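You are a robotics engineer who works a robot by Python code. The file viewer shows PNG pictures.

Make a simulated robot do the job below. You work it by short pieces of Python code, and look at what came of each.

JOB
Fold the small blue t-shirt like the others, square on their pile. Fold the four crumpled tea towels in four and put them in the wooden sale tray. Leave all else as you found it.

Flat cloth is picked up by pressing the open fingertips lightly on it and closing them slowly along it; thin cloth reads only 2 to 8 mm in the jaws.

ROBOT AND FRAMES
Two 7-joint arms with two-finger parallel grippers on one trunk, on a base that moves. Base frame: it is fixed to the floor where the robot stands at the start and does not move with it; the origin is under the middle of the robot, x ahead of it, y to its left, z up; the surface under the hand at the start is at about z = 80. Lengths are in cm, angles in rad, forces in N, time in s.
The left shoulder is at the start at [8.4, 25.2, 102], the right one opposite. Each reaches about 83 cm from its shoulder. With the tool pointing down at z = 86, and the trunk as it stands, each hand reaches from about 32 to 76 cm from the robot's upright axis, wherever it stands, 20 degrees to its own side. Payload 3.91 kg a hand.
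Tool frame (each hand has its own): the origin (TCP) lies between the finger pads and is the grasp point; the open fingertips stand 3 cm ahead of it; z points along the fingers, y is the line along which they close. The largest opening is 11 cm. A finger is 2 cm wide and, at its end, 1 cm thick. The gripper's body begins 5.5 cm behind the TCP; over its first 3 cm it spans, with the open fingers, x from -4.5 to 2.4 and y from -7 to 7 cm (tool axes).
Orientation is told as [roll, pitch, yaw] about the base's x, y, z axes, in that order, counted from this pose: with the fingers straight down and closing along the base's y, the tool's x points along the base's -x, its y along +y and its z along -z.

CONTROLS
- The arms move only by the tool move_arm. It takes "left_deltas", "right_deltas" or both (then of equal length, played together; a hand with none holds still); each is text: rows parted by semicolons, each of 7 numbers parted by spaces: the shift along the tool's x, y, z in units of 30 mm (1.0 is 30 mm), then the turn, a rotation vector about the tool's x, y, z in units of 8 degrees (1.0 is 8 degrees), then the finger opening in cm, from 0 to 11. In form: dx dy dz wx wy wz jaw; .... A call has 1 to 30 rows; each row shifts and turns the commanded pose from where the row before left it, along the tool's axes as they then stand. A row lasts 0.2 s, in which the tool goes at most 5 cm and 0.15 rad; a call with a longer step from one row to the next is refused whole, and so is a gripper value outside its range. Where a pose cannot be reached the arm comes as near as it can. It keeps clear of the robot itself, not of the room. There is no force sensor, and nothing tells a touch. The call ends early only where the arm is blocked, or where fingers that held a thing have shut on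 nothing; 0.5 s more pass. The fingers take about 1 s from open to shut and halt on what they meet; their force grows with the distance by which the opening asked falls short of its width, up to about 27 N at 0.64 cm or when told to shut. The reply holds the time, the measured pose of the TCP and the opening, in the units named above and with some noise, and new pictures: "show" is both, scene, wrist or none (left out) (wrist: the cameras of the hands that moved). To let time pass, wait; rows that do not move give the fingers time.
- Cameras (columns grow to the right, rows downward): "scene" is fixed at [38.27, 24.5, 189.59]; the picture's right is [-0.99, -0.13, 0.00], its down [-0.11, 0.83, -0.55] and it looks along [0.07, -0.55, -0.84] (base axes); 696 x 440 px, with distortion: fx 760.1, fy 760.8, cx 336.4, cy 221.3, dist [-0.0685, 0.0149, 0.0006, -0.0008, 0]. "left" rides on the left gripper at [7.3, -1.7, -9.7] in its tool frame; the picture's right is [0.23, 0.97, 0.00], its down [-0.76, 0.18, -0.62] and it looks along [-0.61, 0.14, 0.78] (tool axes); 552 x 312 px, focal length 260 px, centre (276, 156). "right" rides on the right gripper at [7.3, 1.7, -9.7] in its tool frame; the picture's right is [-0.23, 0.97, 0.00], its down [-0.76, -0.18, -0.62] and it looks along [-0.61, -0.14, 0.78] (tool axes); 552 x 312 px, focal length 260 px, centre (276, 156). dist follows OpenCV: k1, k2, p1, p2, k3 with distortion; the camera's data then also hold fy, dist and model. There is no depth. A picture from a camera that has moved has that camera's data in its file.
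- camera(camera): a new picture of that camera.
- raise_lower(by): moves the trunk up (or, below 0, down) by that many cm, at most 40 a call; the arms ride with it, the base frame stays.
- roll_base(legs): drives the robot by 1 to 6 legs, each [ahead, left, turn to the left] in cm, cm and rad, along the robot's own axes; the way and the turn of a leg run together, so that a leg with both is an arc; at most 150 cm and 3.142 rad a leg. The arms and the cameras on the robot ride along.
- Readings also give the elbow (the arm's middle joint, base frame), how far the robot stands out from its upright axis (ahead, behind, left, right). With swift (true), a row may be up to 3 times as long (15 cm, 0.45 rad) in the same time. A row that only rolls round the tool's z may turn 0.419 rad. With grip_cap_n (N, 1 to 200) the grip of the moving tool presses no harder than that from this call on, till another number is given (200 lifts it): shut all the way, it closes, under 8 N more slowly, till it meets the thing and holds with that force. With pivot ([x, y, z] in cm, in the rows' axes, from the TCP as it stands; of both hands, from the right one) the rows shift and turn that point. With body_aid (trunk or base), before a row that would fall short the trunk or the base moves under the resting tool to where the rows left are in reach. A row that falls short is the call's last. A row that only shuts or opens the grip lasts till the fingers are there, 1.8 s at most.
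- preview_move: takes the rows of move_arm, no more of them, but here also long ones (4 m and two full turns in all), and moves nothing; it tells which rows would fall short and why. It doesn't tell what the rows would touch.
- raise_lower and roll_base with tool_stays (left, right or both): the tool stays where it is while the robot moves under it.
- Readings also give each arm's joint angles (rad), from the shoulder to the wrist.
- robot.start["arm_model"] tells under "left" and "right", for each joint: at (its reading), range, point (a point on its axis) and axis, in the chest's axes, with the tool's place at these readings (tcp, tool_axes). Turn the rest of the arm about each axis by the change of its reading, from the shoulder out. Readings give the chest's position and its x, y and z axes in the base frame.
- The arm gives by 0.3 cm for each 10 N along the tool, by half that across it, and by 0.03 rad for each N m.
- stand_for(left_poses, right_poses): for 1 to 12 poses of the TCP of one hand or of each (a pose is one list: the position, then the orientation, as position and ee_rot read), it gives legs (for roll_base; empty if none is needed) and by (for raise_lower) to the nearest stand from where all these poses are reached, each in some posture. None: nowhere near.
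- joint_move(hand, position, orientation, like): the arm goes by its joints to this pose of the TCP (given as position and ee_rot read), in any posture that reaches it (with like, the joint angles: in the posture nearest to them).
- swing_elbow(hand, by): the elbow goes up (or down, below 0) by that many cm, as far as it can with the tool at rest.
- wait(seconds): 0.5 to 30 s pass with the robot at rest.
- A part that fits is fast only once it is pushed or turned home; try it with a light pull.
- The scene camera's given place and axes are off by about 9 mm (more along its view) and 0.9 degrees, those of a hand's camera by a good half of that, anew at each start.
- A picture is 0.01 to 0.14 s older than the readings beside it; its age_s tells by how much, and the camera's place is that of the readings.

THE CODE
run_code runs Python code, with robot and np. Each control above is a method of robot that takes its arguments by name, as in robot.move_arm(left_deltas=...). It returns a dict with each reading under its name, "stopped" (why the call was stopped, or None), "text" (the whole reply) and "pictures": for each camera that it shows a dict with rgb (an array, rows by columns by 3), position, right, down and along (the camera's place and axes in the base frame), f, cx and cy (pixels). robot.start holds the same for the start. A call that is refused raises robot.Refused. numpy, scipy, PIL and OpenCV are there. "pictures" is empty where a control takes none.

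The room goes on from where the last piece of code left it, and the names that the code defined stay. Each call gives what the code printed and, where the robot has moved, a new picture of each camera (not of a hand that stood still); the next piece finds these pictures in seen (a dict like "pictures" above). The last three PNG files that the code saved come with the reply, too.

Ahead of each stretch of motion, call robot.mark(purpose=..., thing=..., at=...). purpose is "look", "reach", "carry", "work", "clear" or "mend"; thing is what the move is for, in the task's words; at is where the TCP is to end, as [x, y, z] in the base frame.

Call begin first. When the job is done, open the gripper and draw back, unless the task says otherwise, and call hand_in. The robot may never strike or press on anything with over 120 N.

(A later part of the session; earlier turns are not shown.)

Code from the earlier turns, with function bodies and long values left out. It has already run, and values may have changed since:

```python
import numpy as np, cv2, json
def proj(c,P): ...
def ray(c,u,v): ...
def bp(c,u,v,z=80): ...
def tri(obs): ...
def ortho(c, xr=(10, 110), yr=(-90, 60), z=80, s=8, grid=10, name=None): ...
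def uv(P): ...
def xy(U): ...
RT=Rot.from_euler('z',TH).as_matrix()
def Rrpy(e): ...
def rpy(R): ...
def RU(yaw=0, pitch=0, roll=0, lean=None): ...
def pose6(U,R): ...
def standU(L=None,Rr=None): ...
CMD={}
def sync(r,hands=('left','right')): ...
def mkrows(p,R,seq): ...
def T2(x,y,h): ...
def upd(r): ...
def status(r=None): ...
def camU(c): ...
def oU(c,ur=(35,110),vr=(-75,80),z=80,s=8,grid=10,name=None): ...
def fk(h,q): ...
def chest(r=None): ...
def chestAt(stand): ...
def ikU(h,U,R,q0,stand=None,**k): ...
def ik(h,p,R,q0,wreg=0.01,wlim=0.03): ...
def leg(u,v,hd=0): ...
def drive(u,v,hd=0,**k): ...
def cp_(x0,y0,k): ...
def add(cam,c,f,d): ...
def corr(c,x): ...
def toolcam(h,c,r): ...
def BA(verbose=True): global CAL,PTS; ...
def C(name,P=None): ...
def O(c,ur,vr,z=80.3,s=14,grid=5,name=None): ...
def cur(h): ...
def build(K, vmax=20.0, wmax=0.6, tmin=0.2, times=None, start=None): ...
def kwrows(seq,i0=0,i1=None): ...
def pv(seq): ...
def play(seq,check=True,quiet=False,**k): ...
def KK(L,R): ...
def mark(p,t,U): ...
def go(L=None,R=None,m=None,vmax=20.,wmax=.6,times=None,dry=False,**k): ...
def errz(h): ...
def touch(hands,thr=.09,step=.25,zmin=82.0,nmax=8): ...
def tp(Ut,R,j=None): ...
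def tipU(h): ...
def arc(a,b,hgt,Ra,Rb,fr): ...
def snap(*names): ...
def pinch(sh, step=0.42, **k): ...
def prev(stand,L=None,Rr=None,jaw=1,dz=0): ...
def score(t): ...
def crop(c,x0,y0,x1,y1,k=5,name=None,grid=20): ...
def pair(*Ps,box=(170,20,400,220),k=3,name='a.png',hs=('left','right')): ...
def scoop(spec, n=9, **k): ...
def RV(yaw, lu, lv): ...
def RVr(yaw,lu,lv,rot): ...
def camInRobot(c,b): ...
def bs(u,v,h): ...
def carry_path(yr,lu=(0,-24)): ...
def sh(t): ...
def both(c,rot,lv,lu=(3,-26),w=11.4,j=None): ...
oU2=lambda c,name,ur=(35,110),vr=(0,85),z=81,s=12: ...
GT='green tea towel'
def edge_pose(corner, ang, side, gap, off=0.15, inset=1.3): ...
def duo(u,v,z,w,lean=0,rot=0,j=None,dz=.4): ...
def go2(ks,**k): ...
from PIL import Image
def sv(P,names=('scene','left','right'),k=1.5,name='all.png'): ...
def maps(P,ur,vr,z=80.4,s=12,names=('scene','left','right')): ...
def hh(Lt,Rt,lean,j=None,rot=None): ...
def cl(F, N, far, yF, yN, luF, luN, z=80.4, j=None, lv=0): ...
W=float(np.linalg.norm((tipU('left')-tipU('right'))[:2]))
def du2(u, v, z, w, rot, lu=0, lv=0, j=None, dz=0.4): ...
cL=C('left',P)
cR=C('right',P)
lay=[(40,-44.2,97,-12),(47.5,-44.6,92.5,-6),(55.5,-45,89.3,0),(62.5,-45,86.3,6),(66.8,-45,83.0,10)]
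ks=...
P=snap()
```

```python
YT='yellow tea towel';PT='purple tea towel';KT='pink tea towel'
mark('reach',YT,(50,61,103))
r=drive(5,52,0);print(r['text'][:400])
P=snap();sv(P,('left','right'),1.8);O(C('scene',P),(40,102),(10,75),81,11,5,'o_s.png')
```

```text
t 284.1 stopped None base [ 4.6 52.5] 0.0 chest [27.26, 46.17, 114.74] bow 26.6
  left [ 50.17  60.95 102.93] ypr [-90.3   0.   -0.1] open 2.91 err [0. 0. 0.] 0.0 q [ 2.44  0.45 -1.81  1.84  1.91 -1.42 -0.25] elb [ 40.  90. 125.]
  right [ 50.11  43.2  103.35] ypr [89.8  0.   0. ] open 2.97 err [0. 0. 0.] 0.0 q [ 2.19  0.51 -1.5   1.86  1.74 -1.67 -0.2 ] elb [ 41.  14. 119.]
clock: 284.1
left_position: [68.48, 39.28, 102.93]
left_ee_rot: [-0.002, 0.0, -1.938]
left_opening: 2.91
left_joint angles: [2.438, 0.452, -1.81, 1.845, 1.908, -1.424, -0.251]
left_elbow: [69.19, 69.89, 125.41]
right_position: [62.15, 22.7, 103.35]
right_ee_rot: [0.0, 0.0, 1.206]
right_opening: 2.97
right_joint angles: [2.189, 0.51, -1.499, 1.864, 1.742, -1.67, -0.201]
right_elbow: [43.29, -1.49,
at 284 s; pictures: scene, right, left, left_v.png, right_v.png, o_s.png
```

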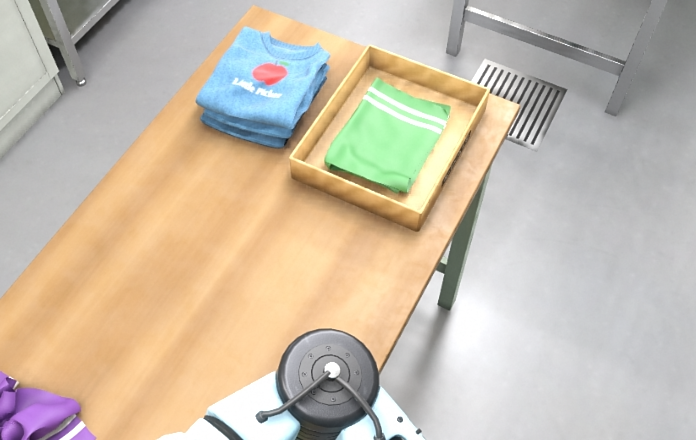

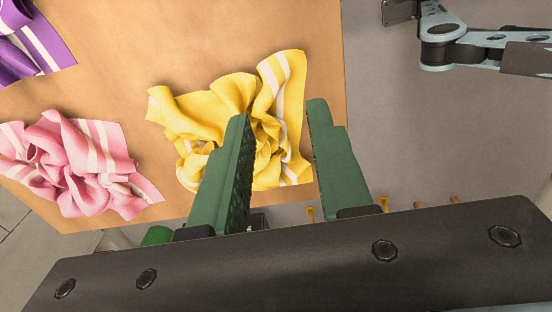

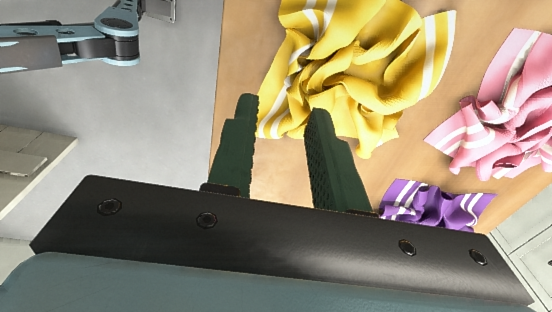

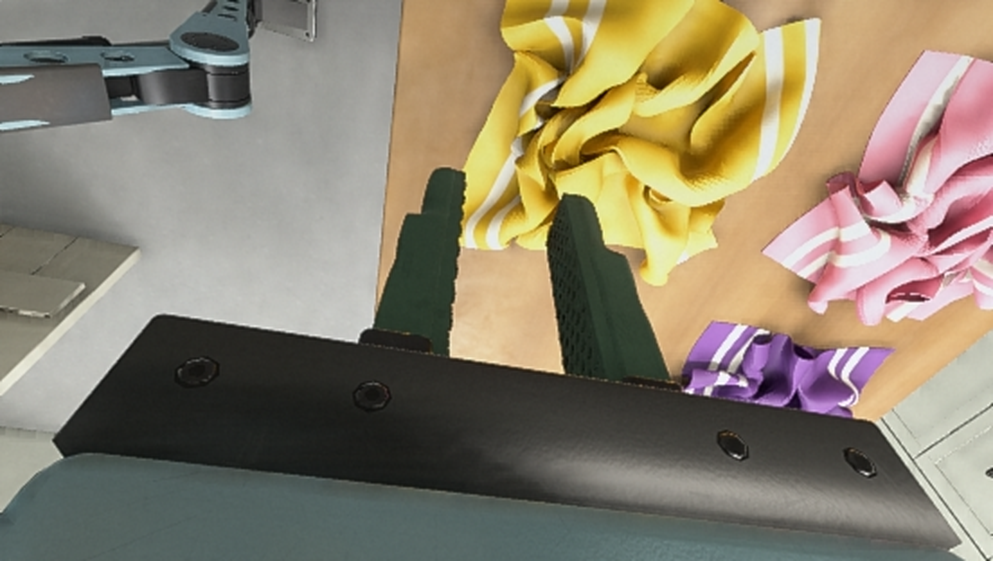

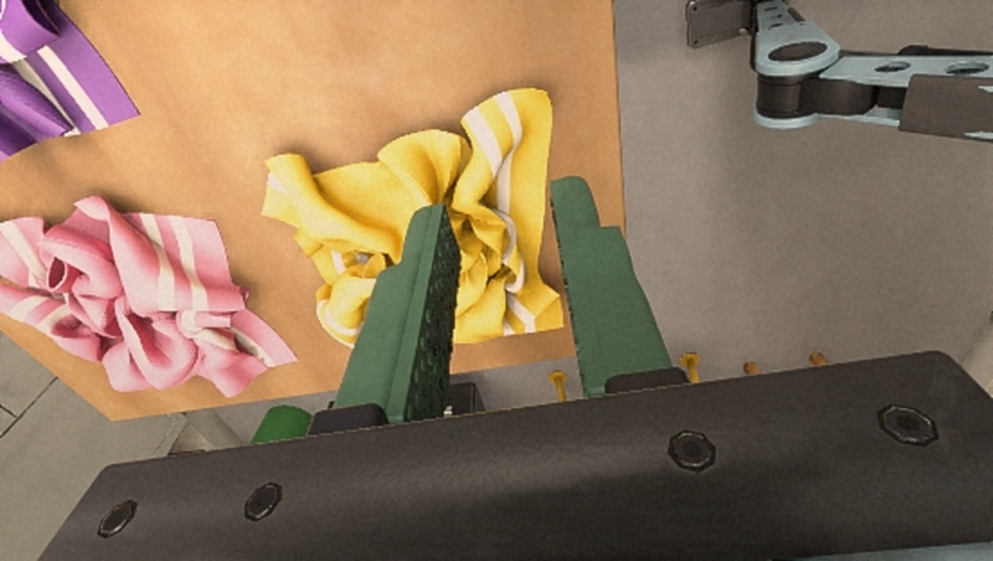

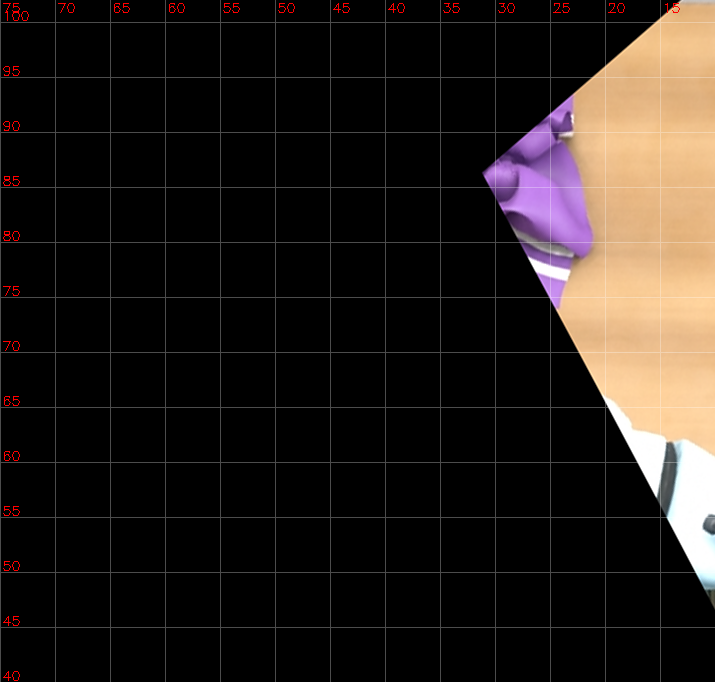

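```python
crop(P['right'],230,35,330,200,5,'c1.png'); crop(P['left'],240,0,350,150,6,'c2.png')
cL=C('left',P);cR=C('right',P)
O(cR,(42,76),(40,74),80.5,22,5,'o_r.png')
print(tri([(cR,306,53),(cL,256,137)]))
```

```text
(array([48.8040694 , 46.23051305, 81.57024955]), [1.4303262846116598, 1.4303262846116596])
at 284 s; pictures: c1.png, c2.png, o_r.png
```

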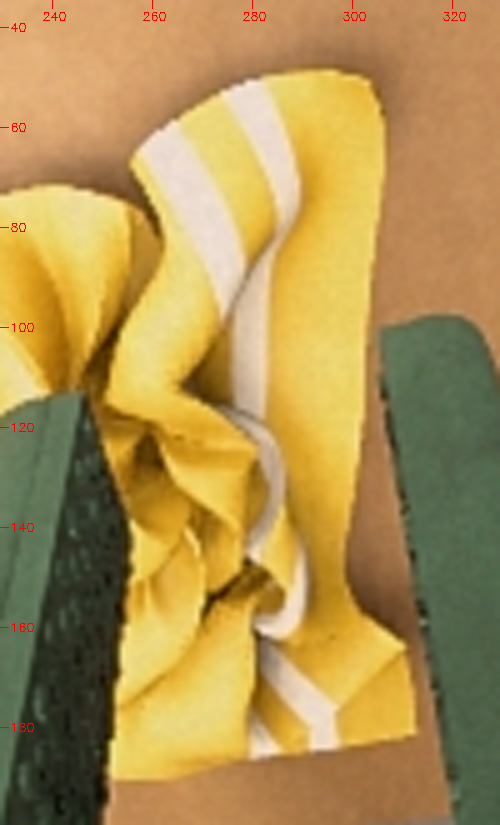

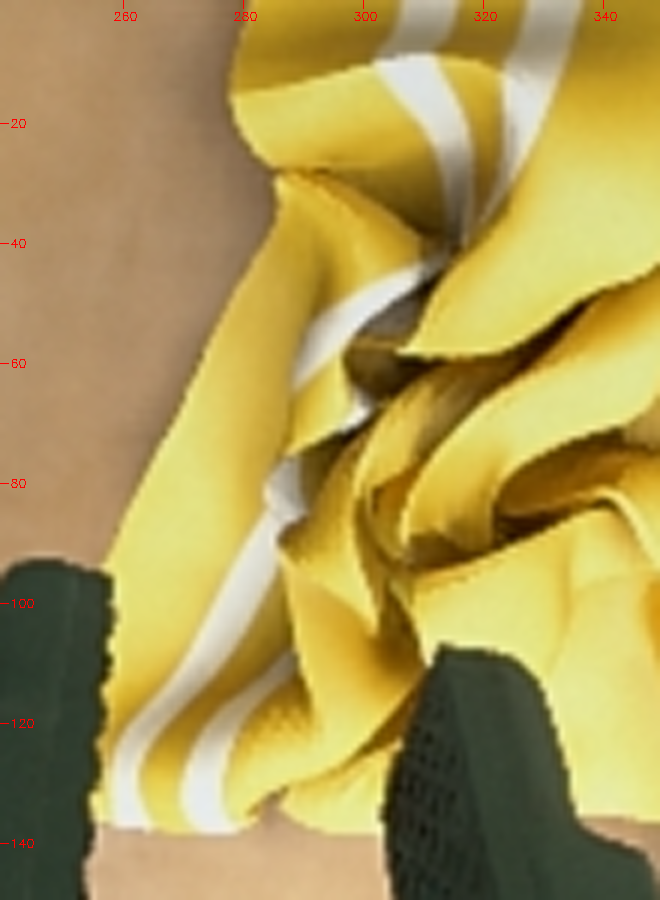

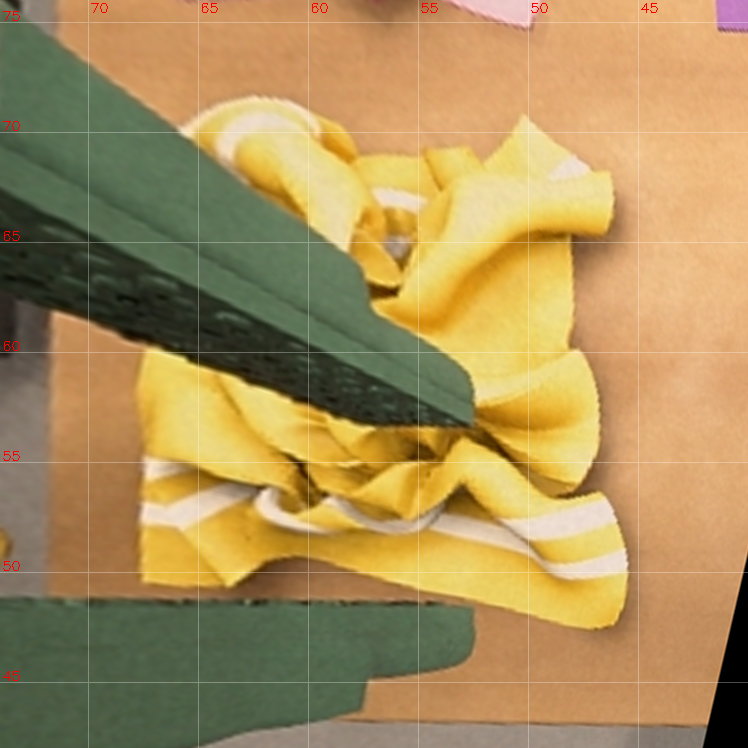

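```python
for a,b in[((279.5,52),(260,137.5)),((260,61),(274.5,138)),((256,66),(281,137))]:
    print(tri([(cR,*a),(cL,*b)]))
for p in[(305.5,58),(306,70),(303,100),(299,150),(310,164),(312.5,181.5)]: print(p,bp(cR,*p,80.5).round(2))
for p in[(257,93),(280,42),(278,16),(281,0)]: print(p,bp(cL,*p,80.2).round(2))
print(tri([(cR,310,164),(cL,278,16)]),tri([(cR,297,176),(cL,307,10)]))
```

```text
(array([50.64275793, 45.64170757, 80.45304959]), [0.2643912548252065, 0.26439125482521414])
(array([52.98354344, 46.1032494 , 80.54790891]), [0.08830861765911453, 0.08830861765910654])
(array([53.75064106, 46.56372662, 80.62116981]), [0.2293169779247009, 0.2293169779246999])
(305.5, 58) [47.49 47.   80.5 ]
(306, 70) [47.66 48.46 80.5 ]
(303, 100) [48.69 52.36 80.5 ]
(299, 150) [50.65 60.47 80.5 ]
(310, 164) [49.43 63.62 80.5 ]
(312.5, 181.5) [49.59 67.56 80.5 ]
(257, 93) [49.19 52.61 80.2 ]
(280, 42) [50.73 59.71 80.2 ]
(278, 16) [49.87 62.38 80.2 ]
(281, 0) [49.84 63.99 80.2 ]
(array([49.59674571, 62.6454284 , 81.65029779]), [0.20216634766947073, 0.20216634766946517]) (array([52.14414863, 63.99744968, 82.43931149]), [0.4367776951556319, 0.43677769515563153])
at 284 s; pictures: none, as the robot has not moved
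```

```python
def cpose(h,corner,ang,z,gap=2.9,ln=1.5,off=.15,inset=1.3,j=None):
    side=1 if h=='left' else -1
    c,n=edge_pose(corner,ang,side,gap,off,inset)
    R=RU((-90 if h=='left' else 90)+ang-180,lean=(ang,ln))
    return tp([c[0],c[1],z],R,gap if j is None else j),n
kl,nl=cpose('left',(49.5,67.6),180,86);kr,nr=cpose('right',(47.3,46.0),168,86.4)
go([kl],[kr],m=('reach',YT),vmax=16)
P=snap();sv(P,('left','right'),1.8)
```

```text
rows 5
t 285.4 stopped None base [ 4.6 52.5] 0.0 chest [27.27, 46.12, 114.69] bow 26.7
  left [50.66 66.31 88.94] ypr [-89.9   0.    1.5] open 2.91 err [-0.06  0.01 -0.06] 0.1 q [ 2.23  0.57 -1.99  1.94  1.59 -1.22 -0.24] elb [ 40.  94. 118.]
  right [48.81 46.99 89.37] ypr [78.  -0.2 -1.6] open 2.97 err [ 0.05 -0.03 -0.03] 0.2 q [ 1.97  0.41 -1.66  1.89  1.45 -1.48  0.12] elb [ 42.  17. 112.]
at 285 s; pictures: scene, right, left, left_v.png, right_v.png
```

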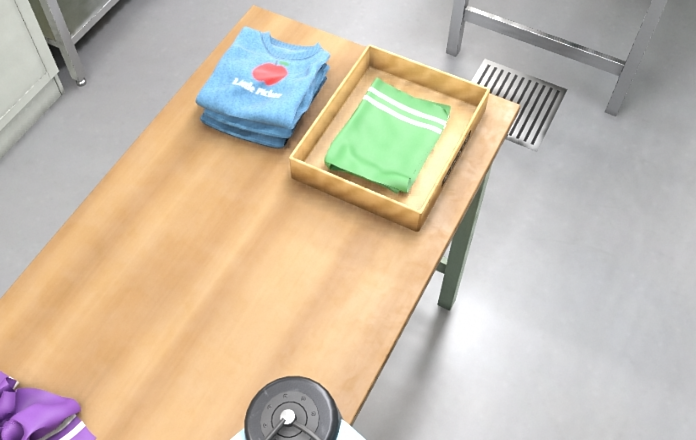

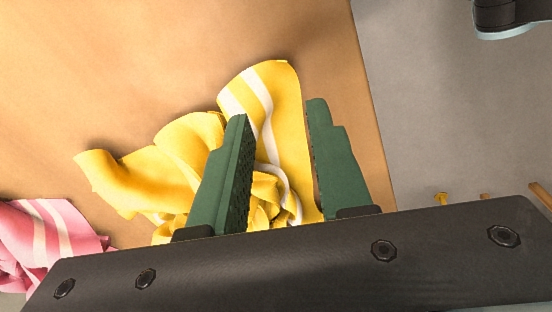

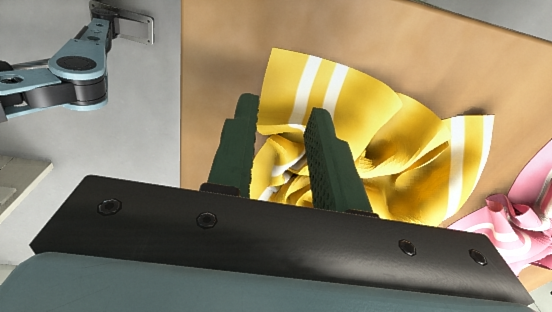

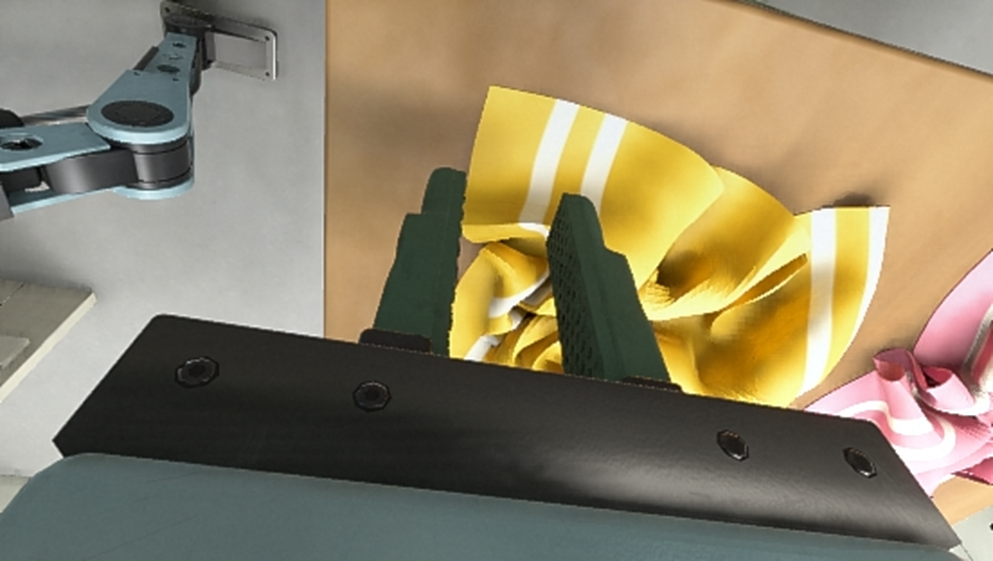

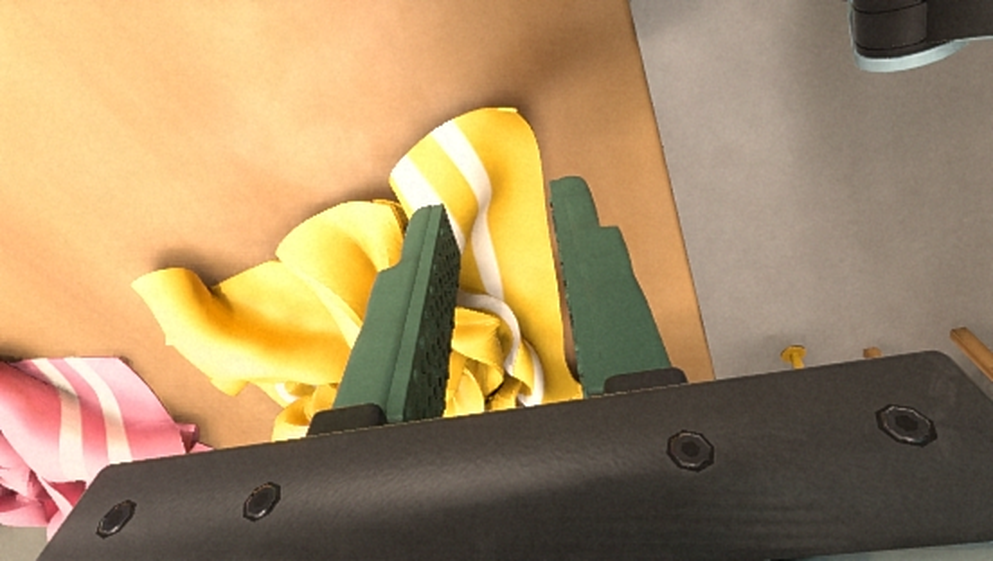

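```python
import cv2
def proj(c,X):
    d=np.array(X,float)-c['position'];z=d@c['along']
    return np.array([c['cx']+c['f']*(d@c['right'])/z,c['cy']+c['f']*(d@c['down'])/z])
def foot(h,P,key,ztab,box,k=7,name=None):
    c=C(h,P);U,R,j=key;Rt=RT.T@R;t=U+3*Rt[:,2];t[2]=ztab
    x0,y0,x1,y1=box
    im=cv2.resize(P[h]['rgb'][y0:y1,x0:x1],None,fx=k,fy=k,interpolation=cv2.INTER_CUBIC).copy()
    for s in(1,-1):
        pts=[t+Rt[:,1]*s*(j/2+a)+Rt[:,0]*b for a,b in((0,-1),(0,1),(1,1),(1,-1))]
        q=np.array([(proj(c,p)-[x0,y0]+.5)*k for p in pts]).round().astype(np.int32)
        cv2.polylines(im,[q],True,(255,0,0),1)
    for x in range((x0//20+1)*20,x1,20): cv2.putText(im,str(x),(int((x-x0+.5)*k)-12,12),0,.4,(0,0,255))
    for y in range((y0//20+1)*20,y1,20): cv2.putText(im,str(y),(0,int((y-y0+.5)*k)+4),0,.4,(0,0,255))
    Image.fromarray(im).save(name or 'f_'+h+'.png')
foot('left',P,kl,80.15,(240,30,370,150));foot('right',P,kr,80.6,(200,45,330,165))
```

```text
at 285 s; pictures: f_left.png, f_right.png
```

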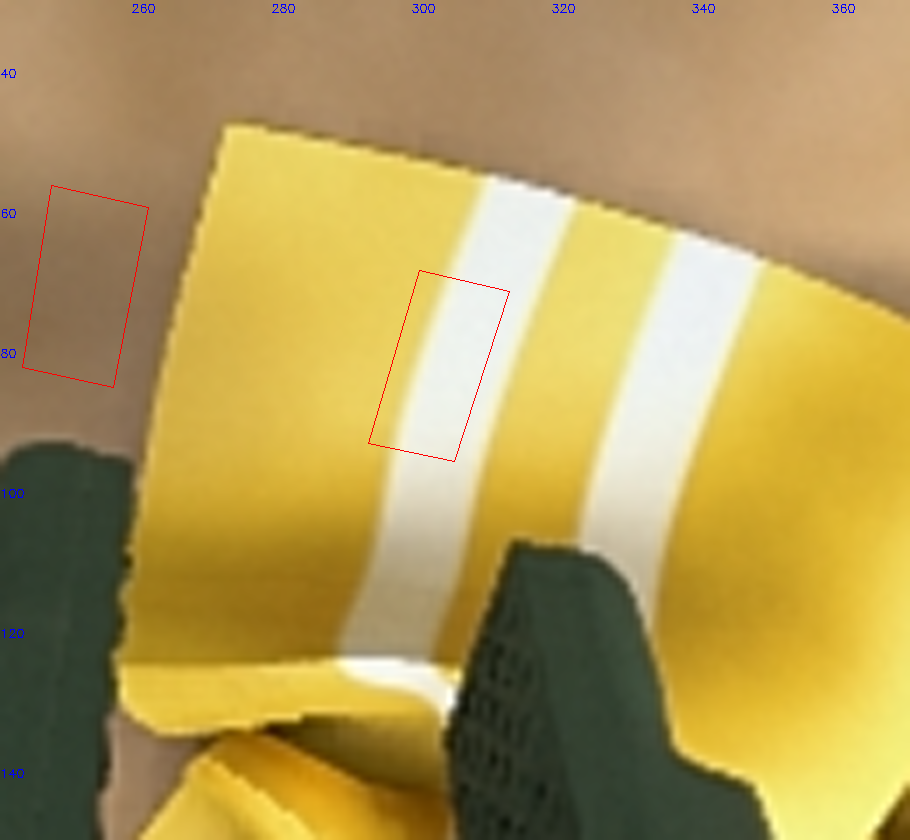

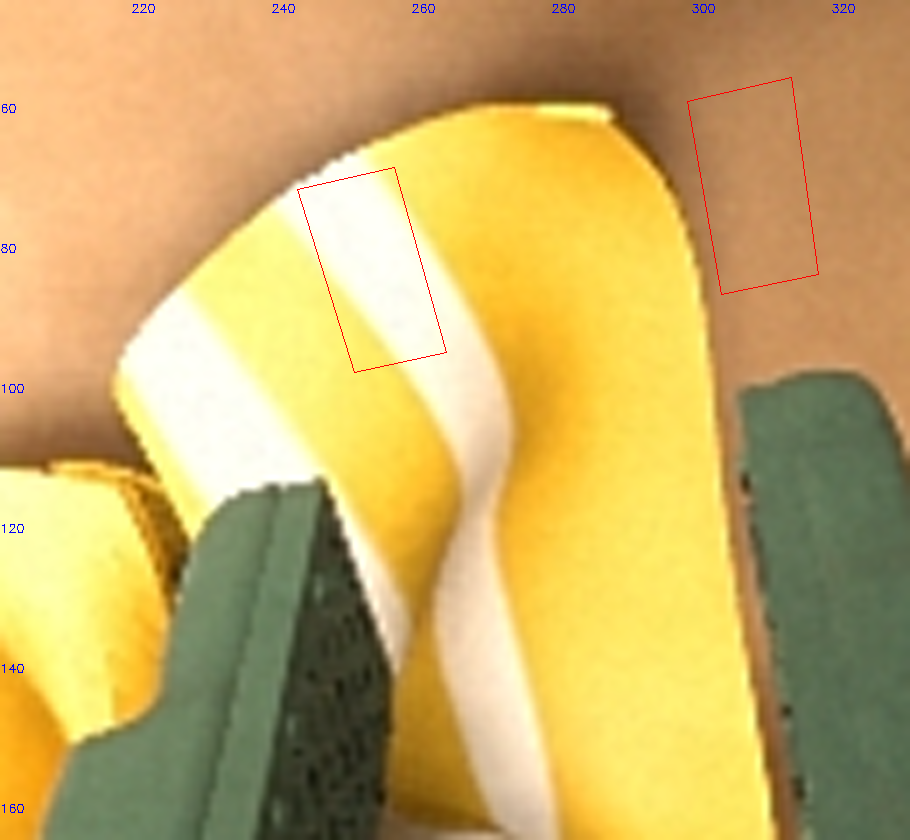

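```python
def proj(c,X):
    d=np.array(X,float)-c['position'];z=d@c['along'];z=np.where(z>1e-3,z,np.nan)
    x=(d@c['right'])/z;y=(d@c['down'])/z
    if c.get('dist') is not None:
        k1,k2,p1,p2,k3=c['dist'];r2=x*x+y*y;g=1+k1*r2+k2*r2**2+k3*r2**3
        x,y=x*g+2*p1*x*y+p2*(r2+2*x*x),y*g+p1*(r2+2*y*y)+2*p2*x*y
    return np.stack([c['cx']+c['f']*x,c['cy']+c.get('fy',c['f'])*y],-1)
cS=C('scene',P);print(proj(cS,bp(cS,50,400,80)),cS.keys())
cR2=C('right',P);cL2=C('left',P)
for a,b in[((282.5,50.3),(250.5,66)),((274.5,53),(239.5,73)),((264.5,58.5),(225,86)),((256.5,65.5),(216,96)),((303,51),(287,61))]:
    print(tri([(cR,*a),(cR2,*b)]))
for p in[(272,47.5),(263,85),(309.5,54.5)]: print(p,bp(cL2,*p,80.15).round(2))
for p in[(298,77),(301,100),(305,135)]: print(p,bp(cR2,*p,80.6).round(2))
```

```text
[ 50.0252372  400.01288746] dict_keys(['position', 'right', 'down', 'along', 'f', 'cx', 'cy', 'fy', 'dist', 'model', 'age_s', 'rgb'])
(array([49.91122937, 45.03252518, 82.10117662]), [0.009917874002851603, 0.009917874002845384])
(array([50.87952286, 45.22995683, 81.74415473]), [0.0008541545323914927, 0.0008541545323890152])
(array([52.11529394, 45.50910075, 82.00435907]), [0.017315887768437066, 0.01731588776842506])
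(array([53.29767932, 46.12963385, 81.52479643]), [0.07763476923506903, 0.07763476923507462])
(array([47.69442034, 45.61520488, 82.22632001]), [0.017732767969097746, 0.017732767969121425])
(272, 47.5) [49.97 68.28 80.15]
(263, 85) [49.9  65.42 80.15]
(309.5, 54.5) [52.69 68.39 80.15]
(298, 77) [47.65 47.48 80.6 ]
(301, 100) [48.11 49.2  80.6 ]
(305, 135) [48.95 52.24 80.6 ]
at 285 s; pictures: none, as the robot has not moved
```

```python
def cornerdown(cl_,al,cr_,ar,thing,gl=2.9,gr=2.9,offl=.15,offr=.15):
    L=[cpose('left',cl_,al,z,gl,off=offl)[0] for z in(82,80.2)];R=[cpose('right',cr_,ar,z,gr,off=offr)[0] for z in(82.4,80.65)]
    go(L,R,m=('reach',thing),vmax=[9,4])
    touch(['left','right'],thr=.1,step=.15,zmin=82.7)
    print(tipU('left'),tipU('right'))
    return cpose('left',cl_,al,80)[1],cpose('right',cr_,ar,80)[1]
nl,nr=cornerdown((49.95,68.3),179,(47.1,45.3),167,YT,gr=3.0,offr=.2)
P=snap('left','right');sv(P,('left','right'),1.8)
```

```text
rows 5
t 286.8 stopped None base [ 4.6 52.5] 0.0 chest [27.17, 46.13, 115.0] bow 26.4
  left [51.14 66.98 83.22] ypr [-90.7   0.1   1.6] open 2.91 err [-0.01  0.    0.02] 0.4 q [ 2.12  0.55 -2.05  1.87  1.48 -1.13 -0.25] elb [ 41.  93. 115.]
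  right [48.6  46.22 83.61] ypr [77.1  0.  -1.6] open 2.97 err [ 0.02 -0.07 -0.04] 0.2 q [ 1.88  0.42 -1.75  1.85  1.34 -1.38  0.13] elb [ 42.  17. 109.]
{'left': (np.float64(83.05), np.float64(0.13)), 'right': (np.float64(83.5), np.float64(0.05))}
{'left': (np.float64(83.05), np.float64(0.13)), 'right': (np.float64(83.42), np.float64(0.06))}
{'left': (np.float64(83.05), np.float64(0.13)), 'right': (np.float64(83.35), np.float64(0.12))}
[51.22711388 66.97750987 80.05      ] [48.65911745 46.27424471 80.35      ]
at 288 s; pictures: scene, right, left, left_v.png, right_v.png
```

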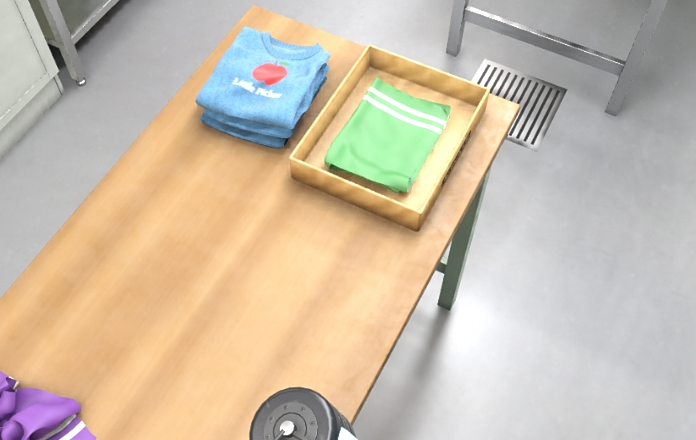

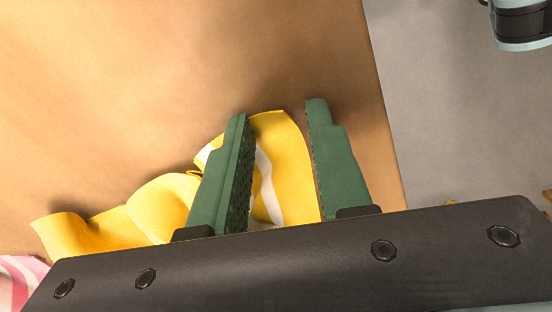

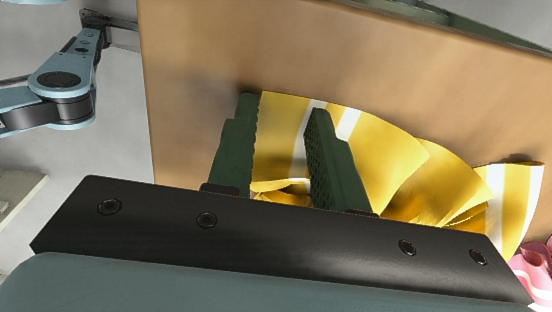

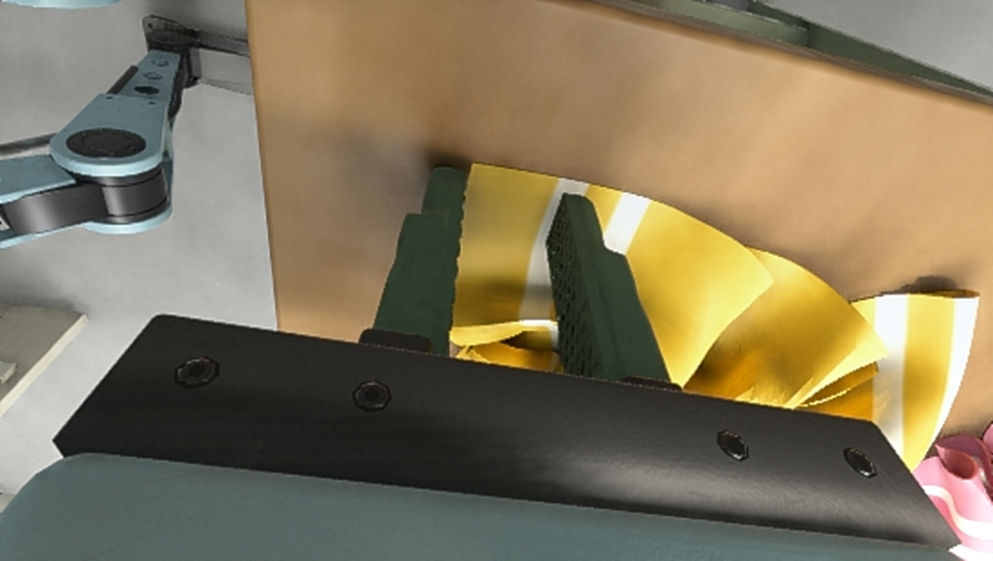

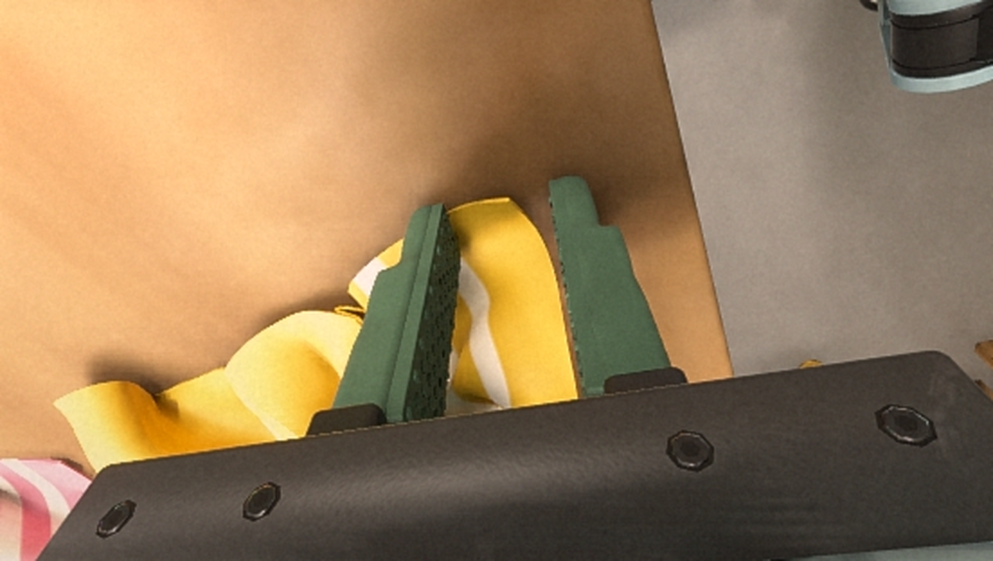

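```python
pinch({'left':nl,'right':nr},step=.47)
P=snap('left','right');crop(P['left'],210,50,370,190,5,'c1.png');crop(P['right'],190,50,350,190,5,'c2.png')
```

```text
!!! clock: 290.5
left_position: [70.37, 44.97, 83.15]
left_ee_rot: [0.026, 0.002, -1.948]
left_opening: 0.39
left_joint angles: [2.121, 0.56, -2.056, 1.915, 1.463, -1.129, -0.22]
left_elbow: [70.91, 73.0, 115.4]
right_position: [60.79, 26.77, 83.54]
right_ee_rot: [-0.025, 0.002, 0.984]
right_opening: 0.36
right_joint angles: [1.876, 0.414, -1.752, 1.888, 1.333, -1.393, 0.162]
right_elbow: [45.3, 0.89, 108.7]
left joints allow a turn about the tool's z of: [2.793, -3.142]
right joints allow a turn about the tool's z of: [3.142, -3.142]
trunk travel left (down, up): [-40.5, 11.0]
robot x, y, heading: [22.86, 47.49, -0.361]
stands out: [50.0, 29.0, 48.0, 42.0]
chest position: [27.17, 46.13, 115.0]
chest axes: [[0.8377, -0.318, -0.4439], [0.3549, 0.9349, 0.0], [0.4151, -0.1575, 0.8961]]
stopped in row 6 (right hand): the held thing left the tool; the commanded pose is now the measured one
t 290.5 stopped stopped in row 6 (right hand): the held thing left the tool; the commanded pose is now the measured one base [ 4.6 52.5] 0.0 chest [27.17, 46.13, 115.0] bow 26.4
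  left [49.93 66.94 83.15] ypr [-90.9   0.1   1.5] open 0.39 err [ 0.03 -0.06  0.1 ] 0.1 q [ 2.12  0.56 -2.06  1.92  1.46 -1.13 -0.22] elb [ 41.  93. 115.]
  right [47.4  46.53 83.54] ypr [77.1  0.1 -1.4] open 0.36 err [ 0.09 -0.05  0.19] 0.2 q [ 1.88  0.41 -1.75  1.89  1.33 -1.39  0.16] elb [ 42.  17. 109.]
Traceback (most recent call last):
  File "code127", line 1, in <module>
    pinch({'left':nl,'right':nr},step=.47)
    ~~~~~^^^^^^^^^^^^^^^^^^^^^^^^^^^^^^^^^
  File "code29", line 8, in pinch
    return play(K,check=False,**k)
  File "code18", line 44, in play
    print('!!!',r['text']);status();sync(r,list(seq));raise Exception('stopped')
                                                      ^^^^^^^^^^^^^^^^^^^^^^^^^^
Exception: stopped
at 291 s; pictures: scene, right, left
```

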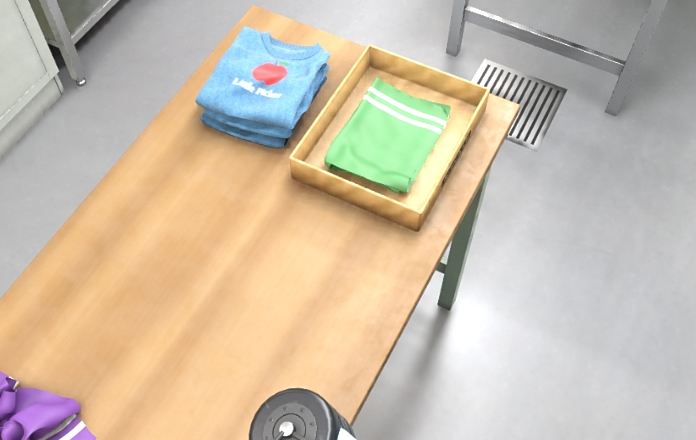

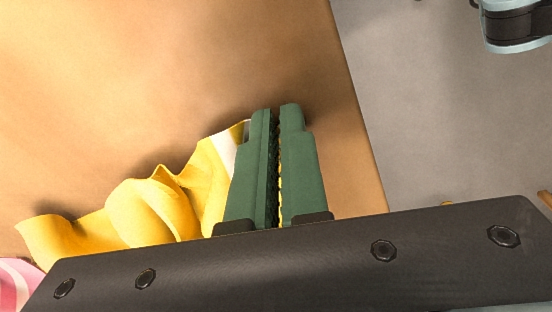

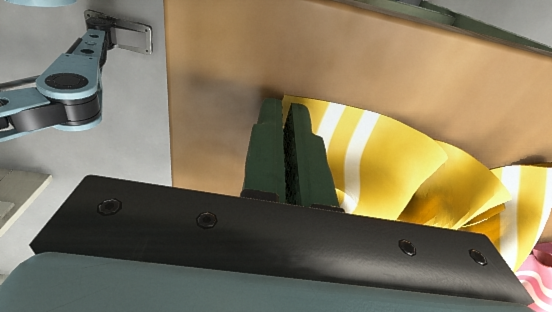

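```python
P=snap('left','right');crop(P['left'],230,70,370,210,6,'c1.png');crop(P['right'],190,80,330,240,6,'c2.png');print(CMD['left'][2],CMD['right'][2],tipU('left'),tipU('right'))
```

```text
0.0 0.0 [50.00950954 66.94569842 80.15101994] [47.47487319 46.50695747 80.54094345]
at 291 s; pictures: c1.png, c2.png
```

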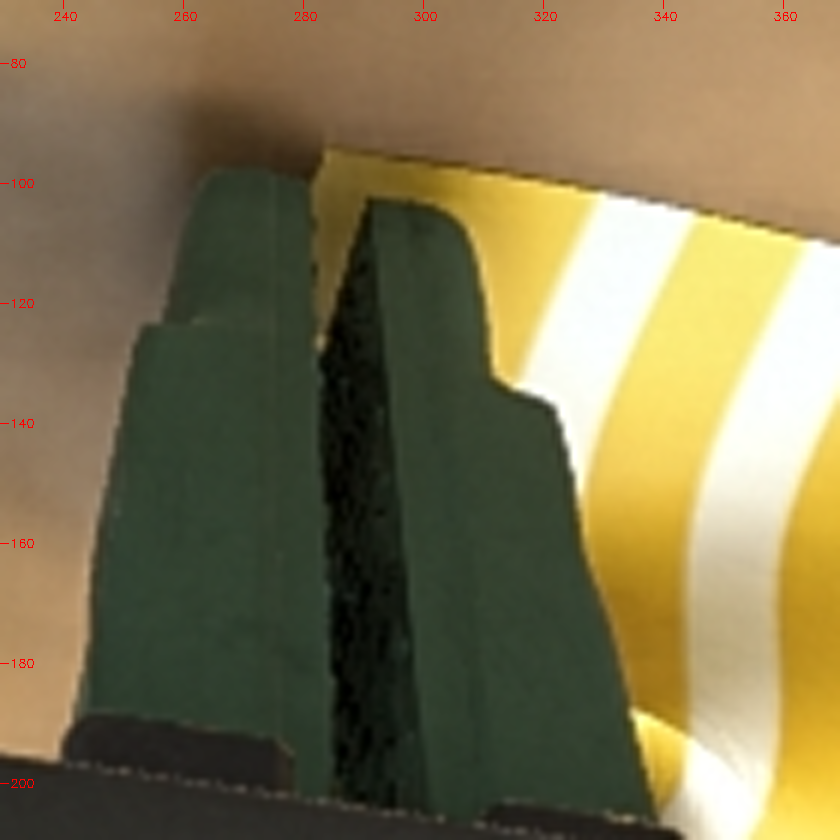

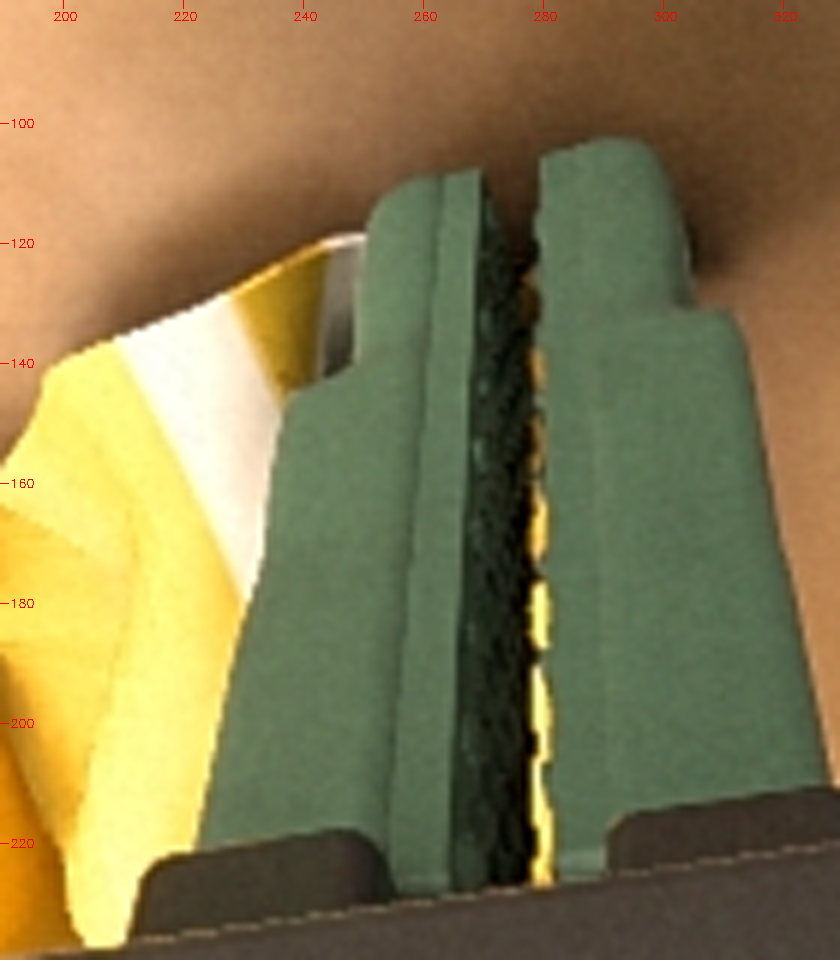

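```python
U,R,j=cur('right')
kL=[cpose('left',(49.95,68.3),179,80.9,2.9,ln=0,j=1.2)[0],cpose('left',(49.95,68.3),179,80.8,2.9,ln=0)[0],cpose('left',(49.95,68.3),179,80.1,2.9,ln=0)[0]]
go(kL,[(U,R,0)]*3,m=('mend',YT),times=[.4,.4,.4])
touch(['left'],thr=.11,step=.15,zmin=82.7)
status();P=snap('left','right');crop(P['left'],230,70,370,210,6,'c1.png');crop(P['right'],190,80,330,240,6,'c2.png')
```

```text
rows 6
t 292.0 stopped None base [ 4.6 52.5] 0.0 chest [27.16, 46.14, 115.01] bow 26.3
  left [51.27 66.99 83.14] ypr [-90.9  -0.3   0.1] open 2.88 err [0.04 0.01 0.04] 0.3 q [ 2.1   0.55 -2.04  1.85  1.52 -1.14 -0.29] elb [ 41.  93. 115.]
  right [47.4  46.53 83.57] ypr [77.1  0.1 -1.5] open 0.14 err [-0.   -0.    0.03] 0.1 q [ 1.88  0.41 -1.75  1.89  1.33 -1.39  0.16] elb [ 42.  17. 109.]
{'left': (np.float64(82.95), np.float64(0.18))}
t 292.5 stopped None base [ 4.6 52.5] 0.0 chest [27.14, 46.14, 115.01] bow 26.3
  left [51.27 67.   83.13] ypr [-90.9  -0.3   0.2] open 2.88 err [0.04 0.02 0.18] 0.3 q [ 2.1   0.55 -2.04  1.85  1.51 -1.14 -0.29] elb [ 41.  93. 115.]
  right [47.38 46.52 83.57] ypr [77.1  0.1 -1.5] open 0.14 err [-0.03 -0.01  0.03] 0.1 q [ 1.88  0.41 -1.75  1.89  1.33 -1.39  0.16] elb [ 42.  17. 109.]
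at 293 s; pictures: scene, left, c1.png, c2.png
```

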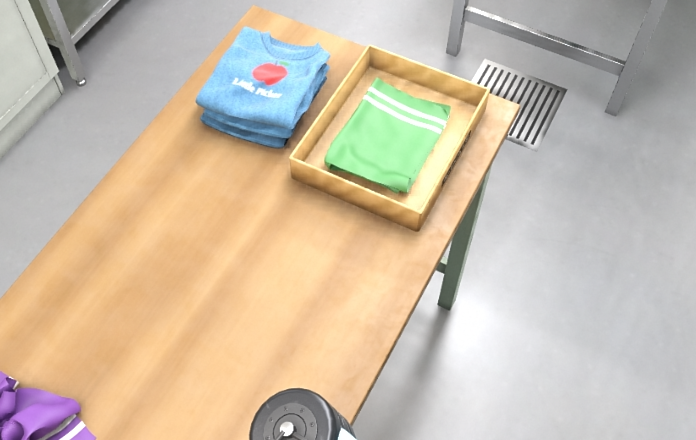

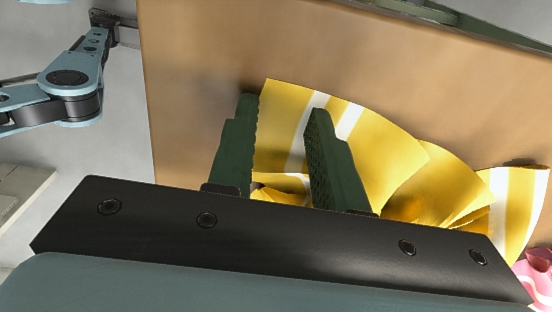

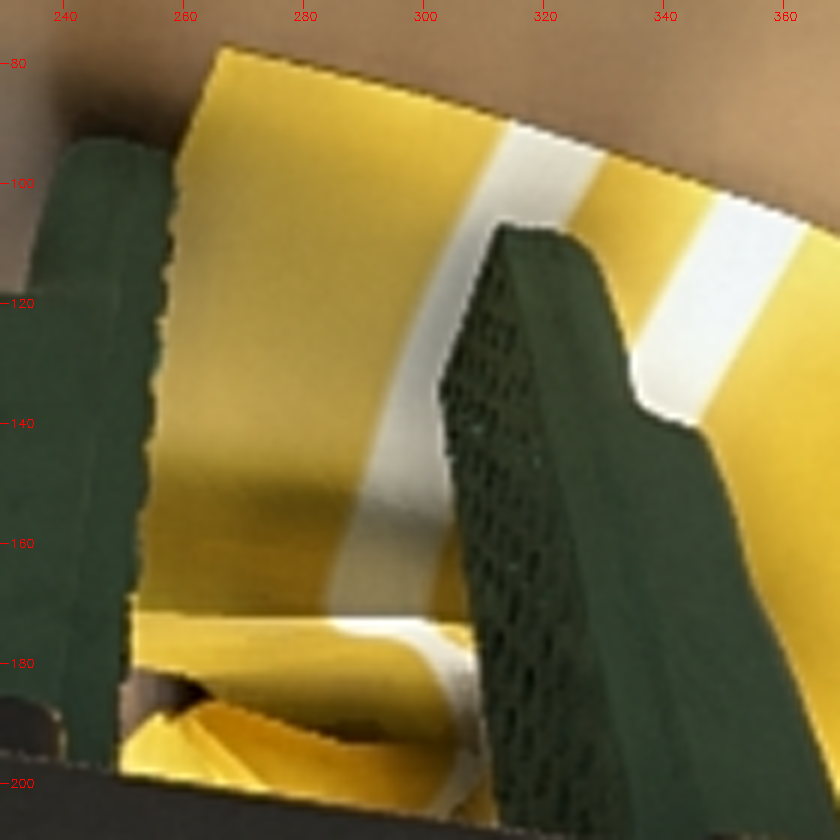

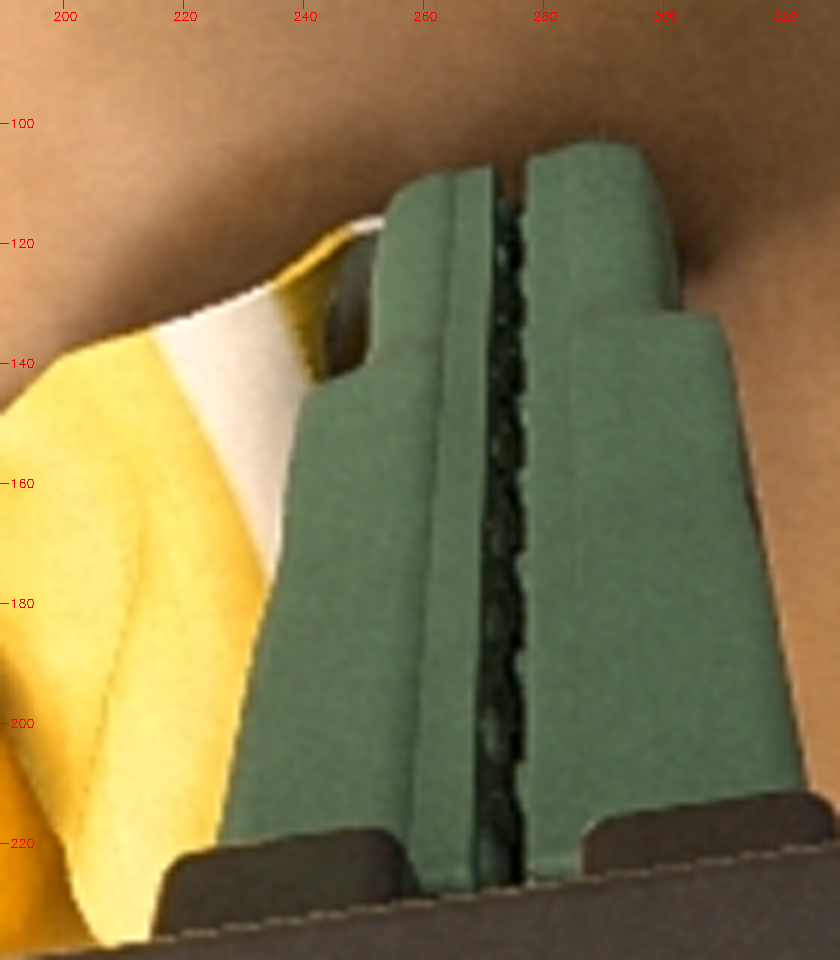

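```python
pinch({'left':nl},step=.47)
P=snap('left','right');crop(P['left'],230,60,370,200,6,'c1.png')
```

```text
rows 7
t 294.5 stopped None base [ 4.6 52.5] 0.0 chest [27.15, 46.13, 115.01] bow 26.3
  left [50.04 66.96 83.14] ypr [-90.7  -0.2   0.5] open 0.17 err [ 0.06 -0.04  0.19] 0.6 q [ 2.11  0.56 -2.04  1.9   1.48 -1.14 -0.24] elb [ 40.  93. 115.]
  right [47.39 46.51 83.56] ypr [77.1  0.1 -1.5] open 0.14 err [-0.02 -0.02  0.02] 0.1 q [ 1.88  0.41 -1.75  1.89  1.33 -1.39  0.16] elb [ 42.  17. 109.]
at 295 s; pictures: scene, left, c1.png
```

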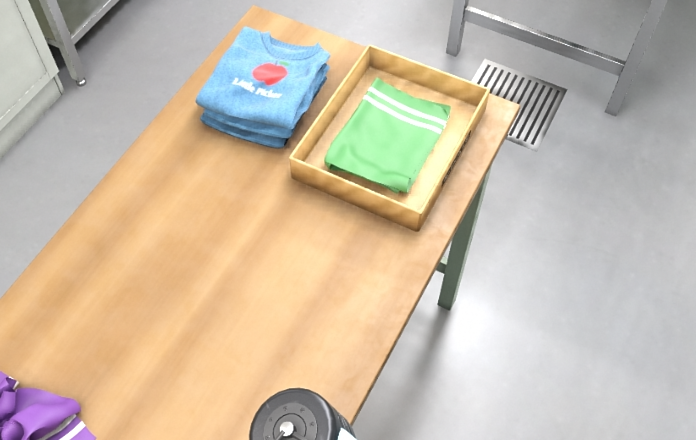

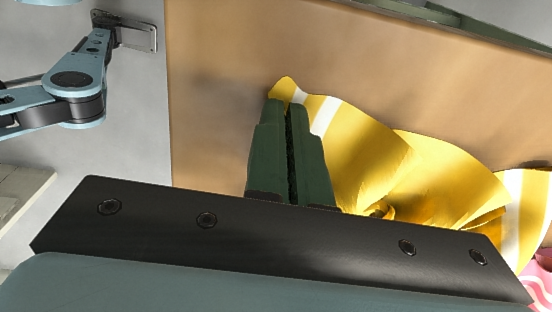

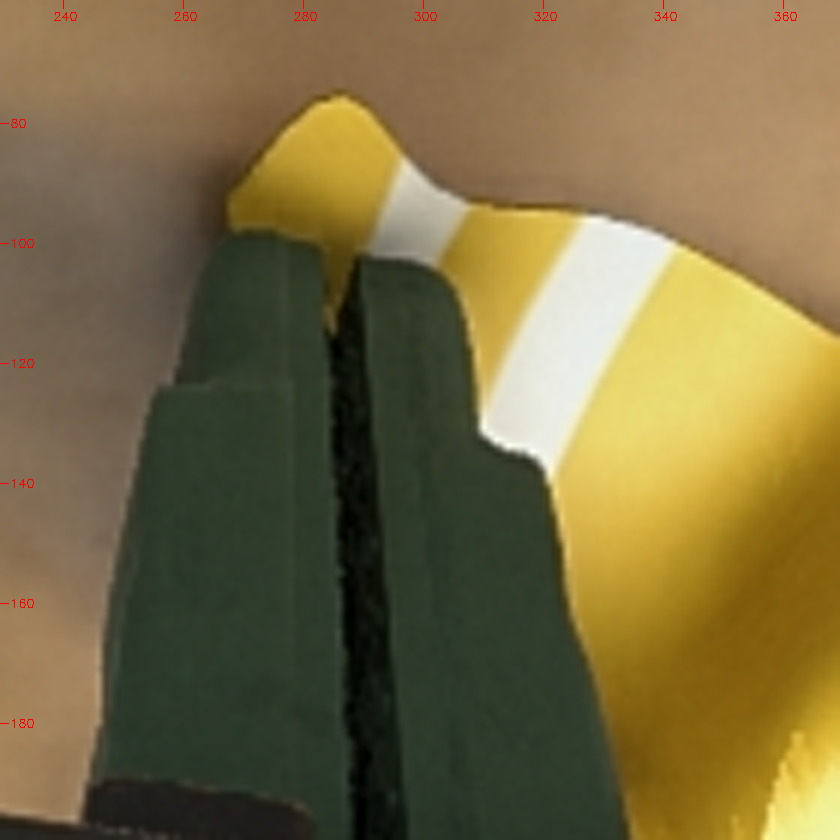

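```python
ks=[hh((50.5,67.0,85),(48.3,46.0,85.4),-3,rot=-7),duo(53,55.5,100,24.5,-10),duo(53.5,54,116,26.5,-20),duo(51,53,130.5,27,-30)]
go2(ks,dry=True)
go2(ks,m=('work',YT),vmax=[8,16,20,16])
P=snap();sv(P,('left','right'),1.8)
```

```text
13 every row is in reach
rows 17
t 298.4 stopped None base [ 4.6 52.5] 0.0 chest [27.18, 46.15, 115.02] bow 26.3
  left [ 49.43  66.55 133.1 ] ypr [-90.1   0.   30. ] open 0.17 err [-0.07  0.05  0.  ] 0.1 q [ 2.84  0.55 -1.47  1.68  1.85 -1.79 -0.4 ] elb [ 31.  93. 136.]
  right [ 49.39  39.47 133.47] ypr [ 90.    0.2 -30. ] open 0.11 err [-0.11 -0.03 -0.03] 0.2 q [ 2.72  0.51 -1.29  1.66  1.75 -1.91 -0.37] elb [ 34.  14. 134.]
at 299 s; pictures: scene, right, left, left_v.png, right_v.png
```

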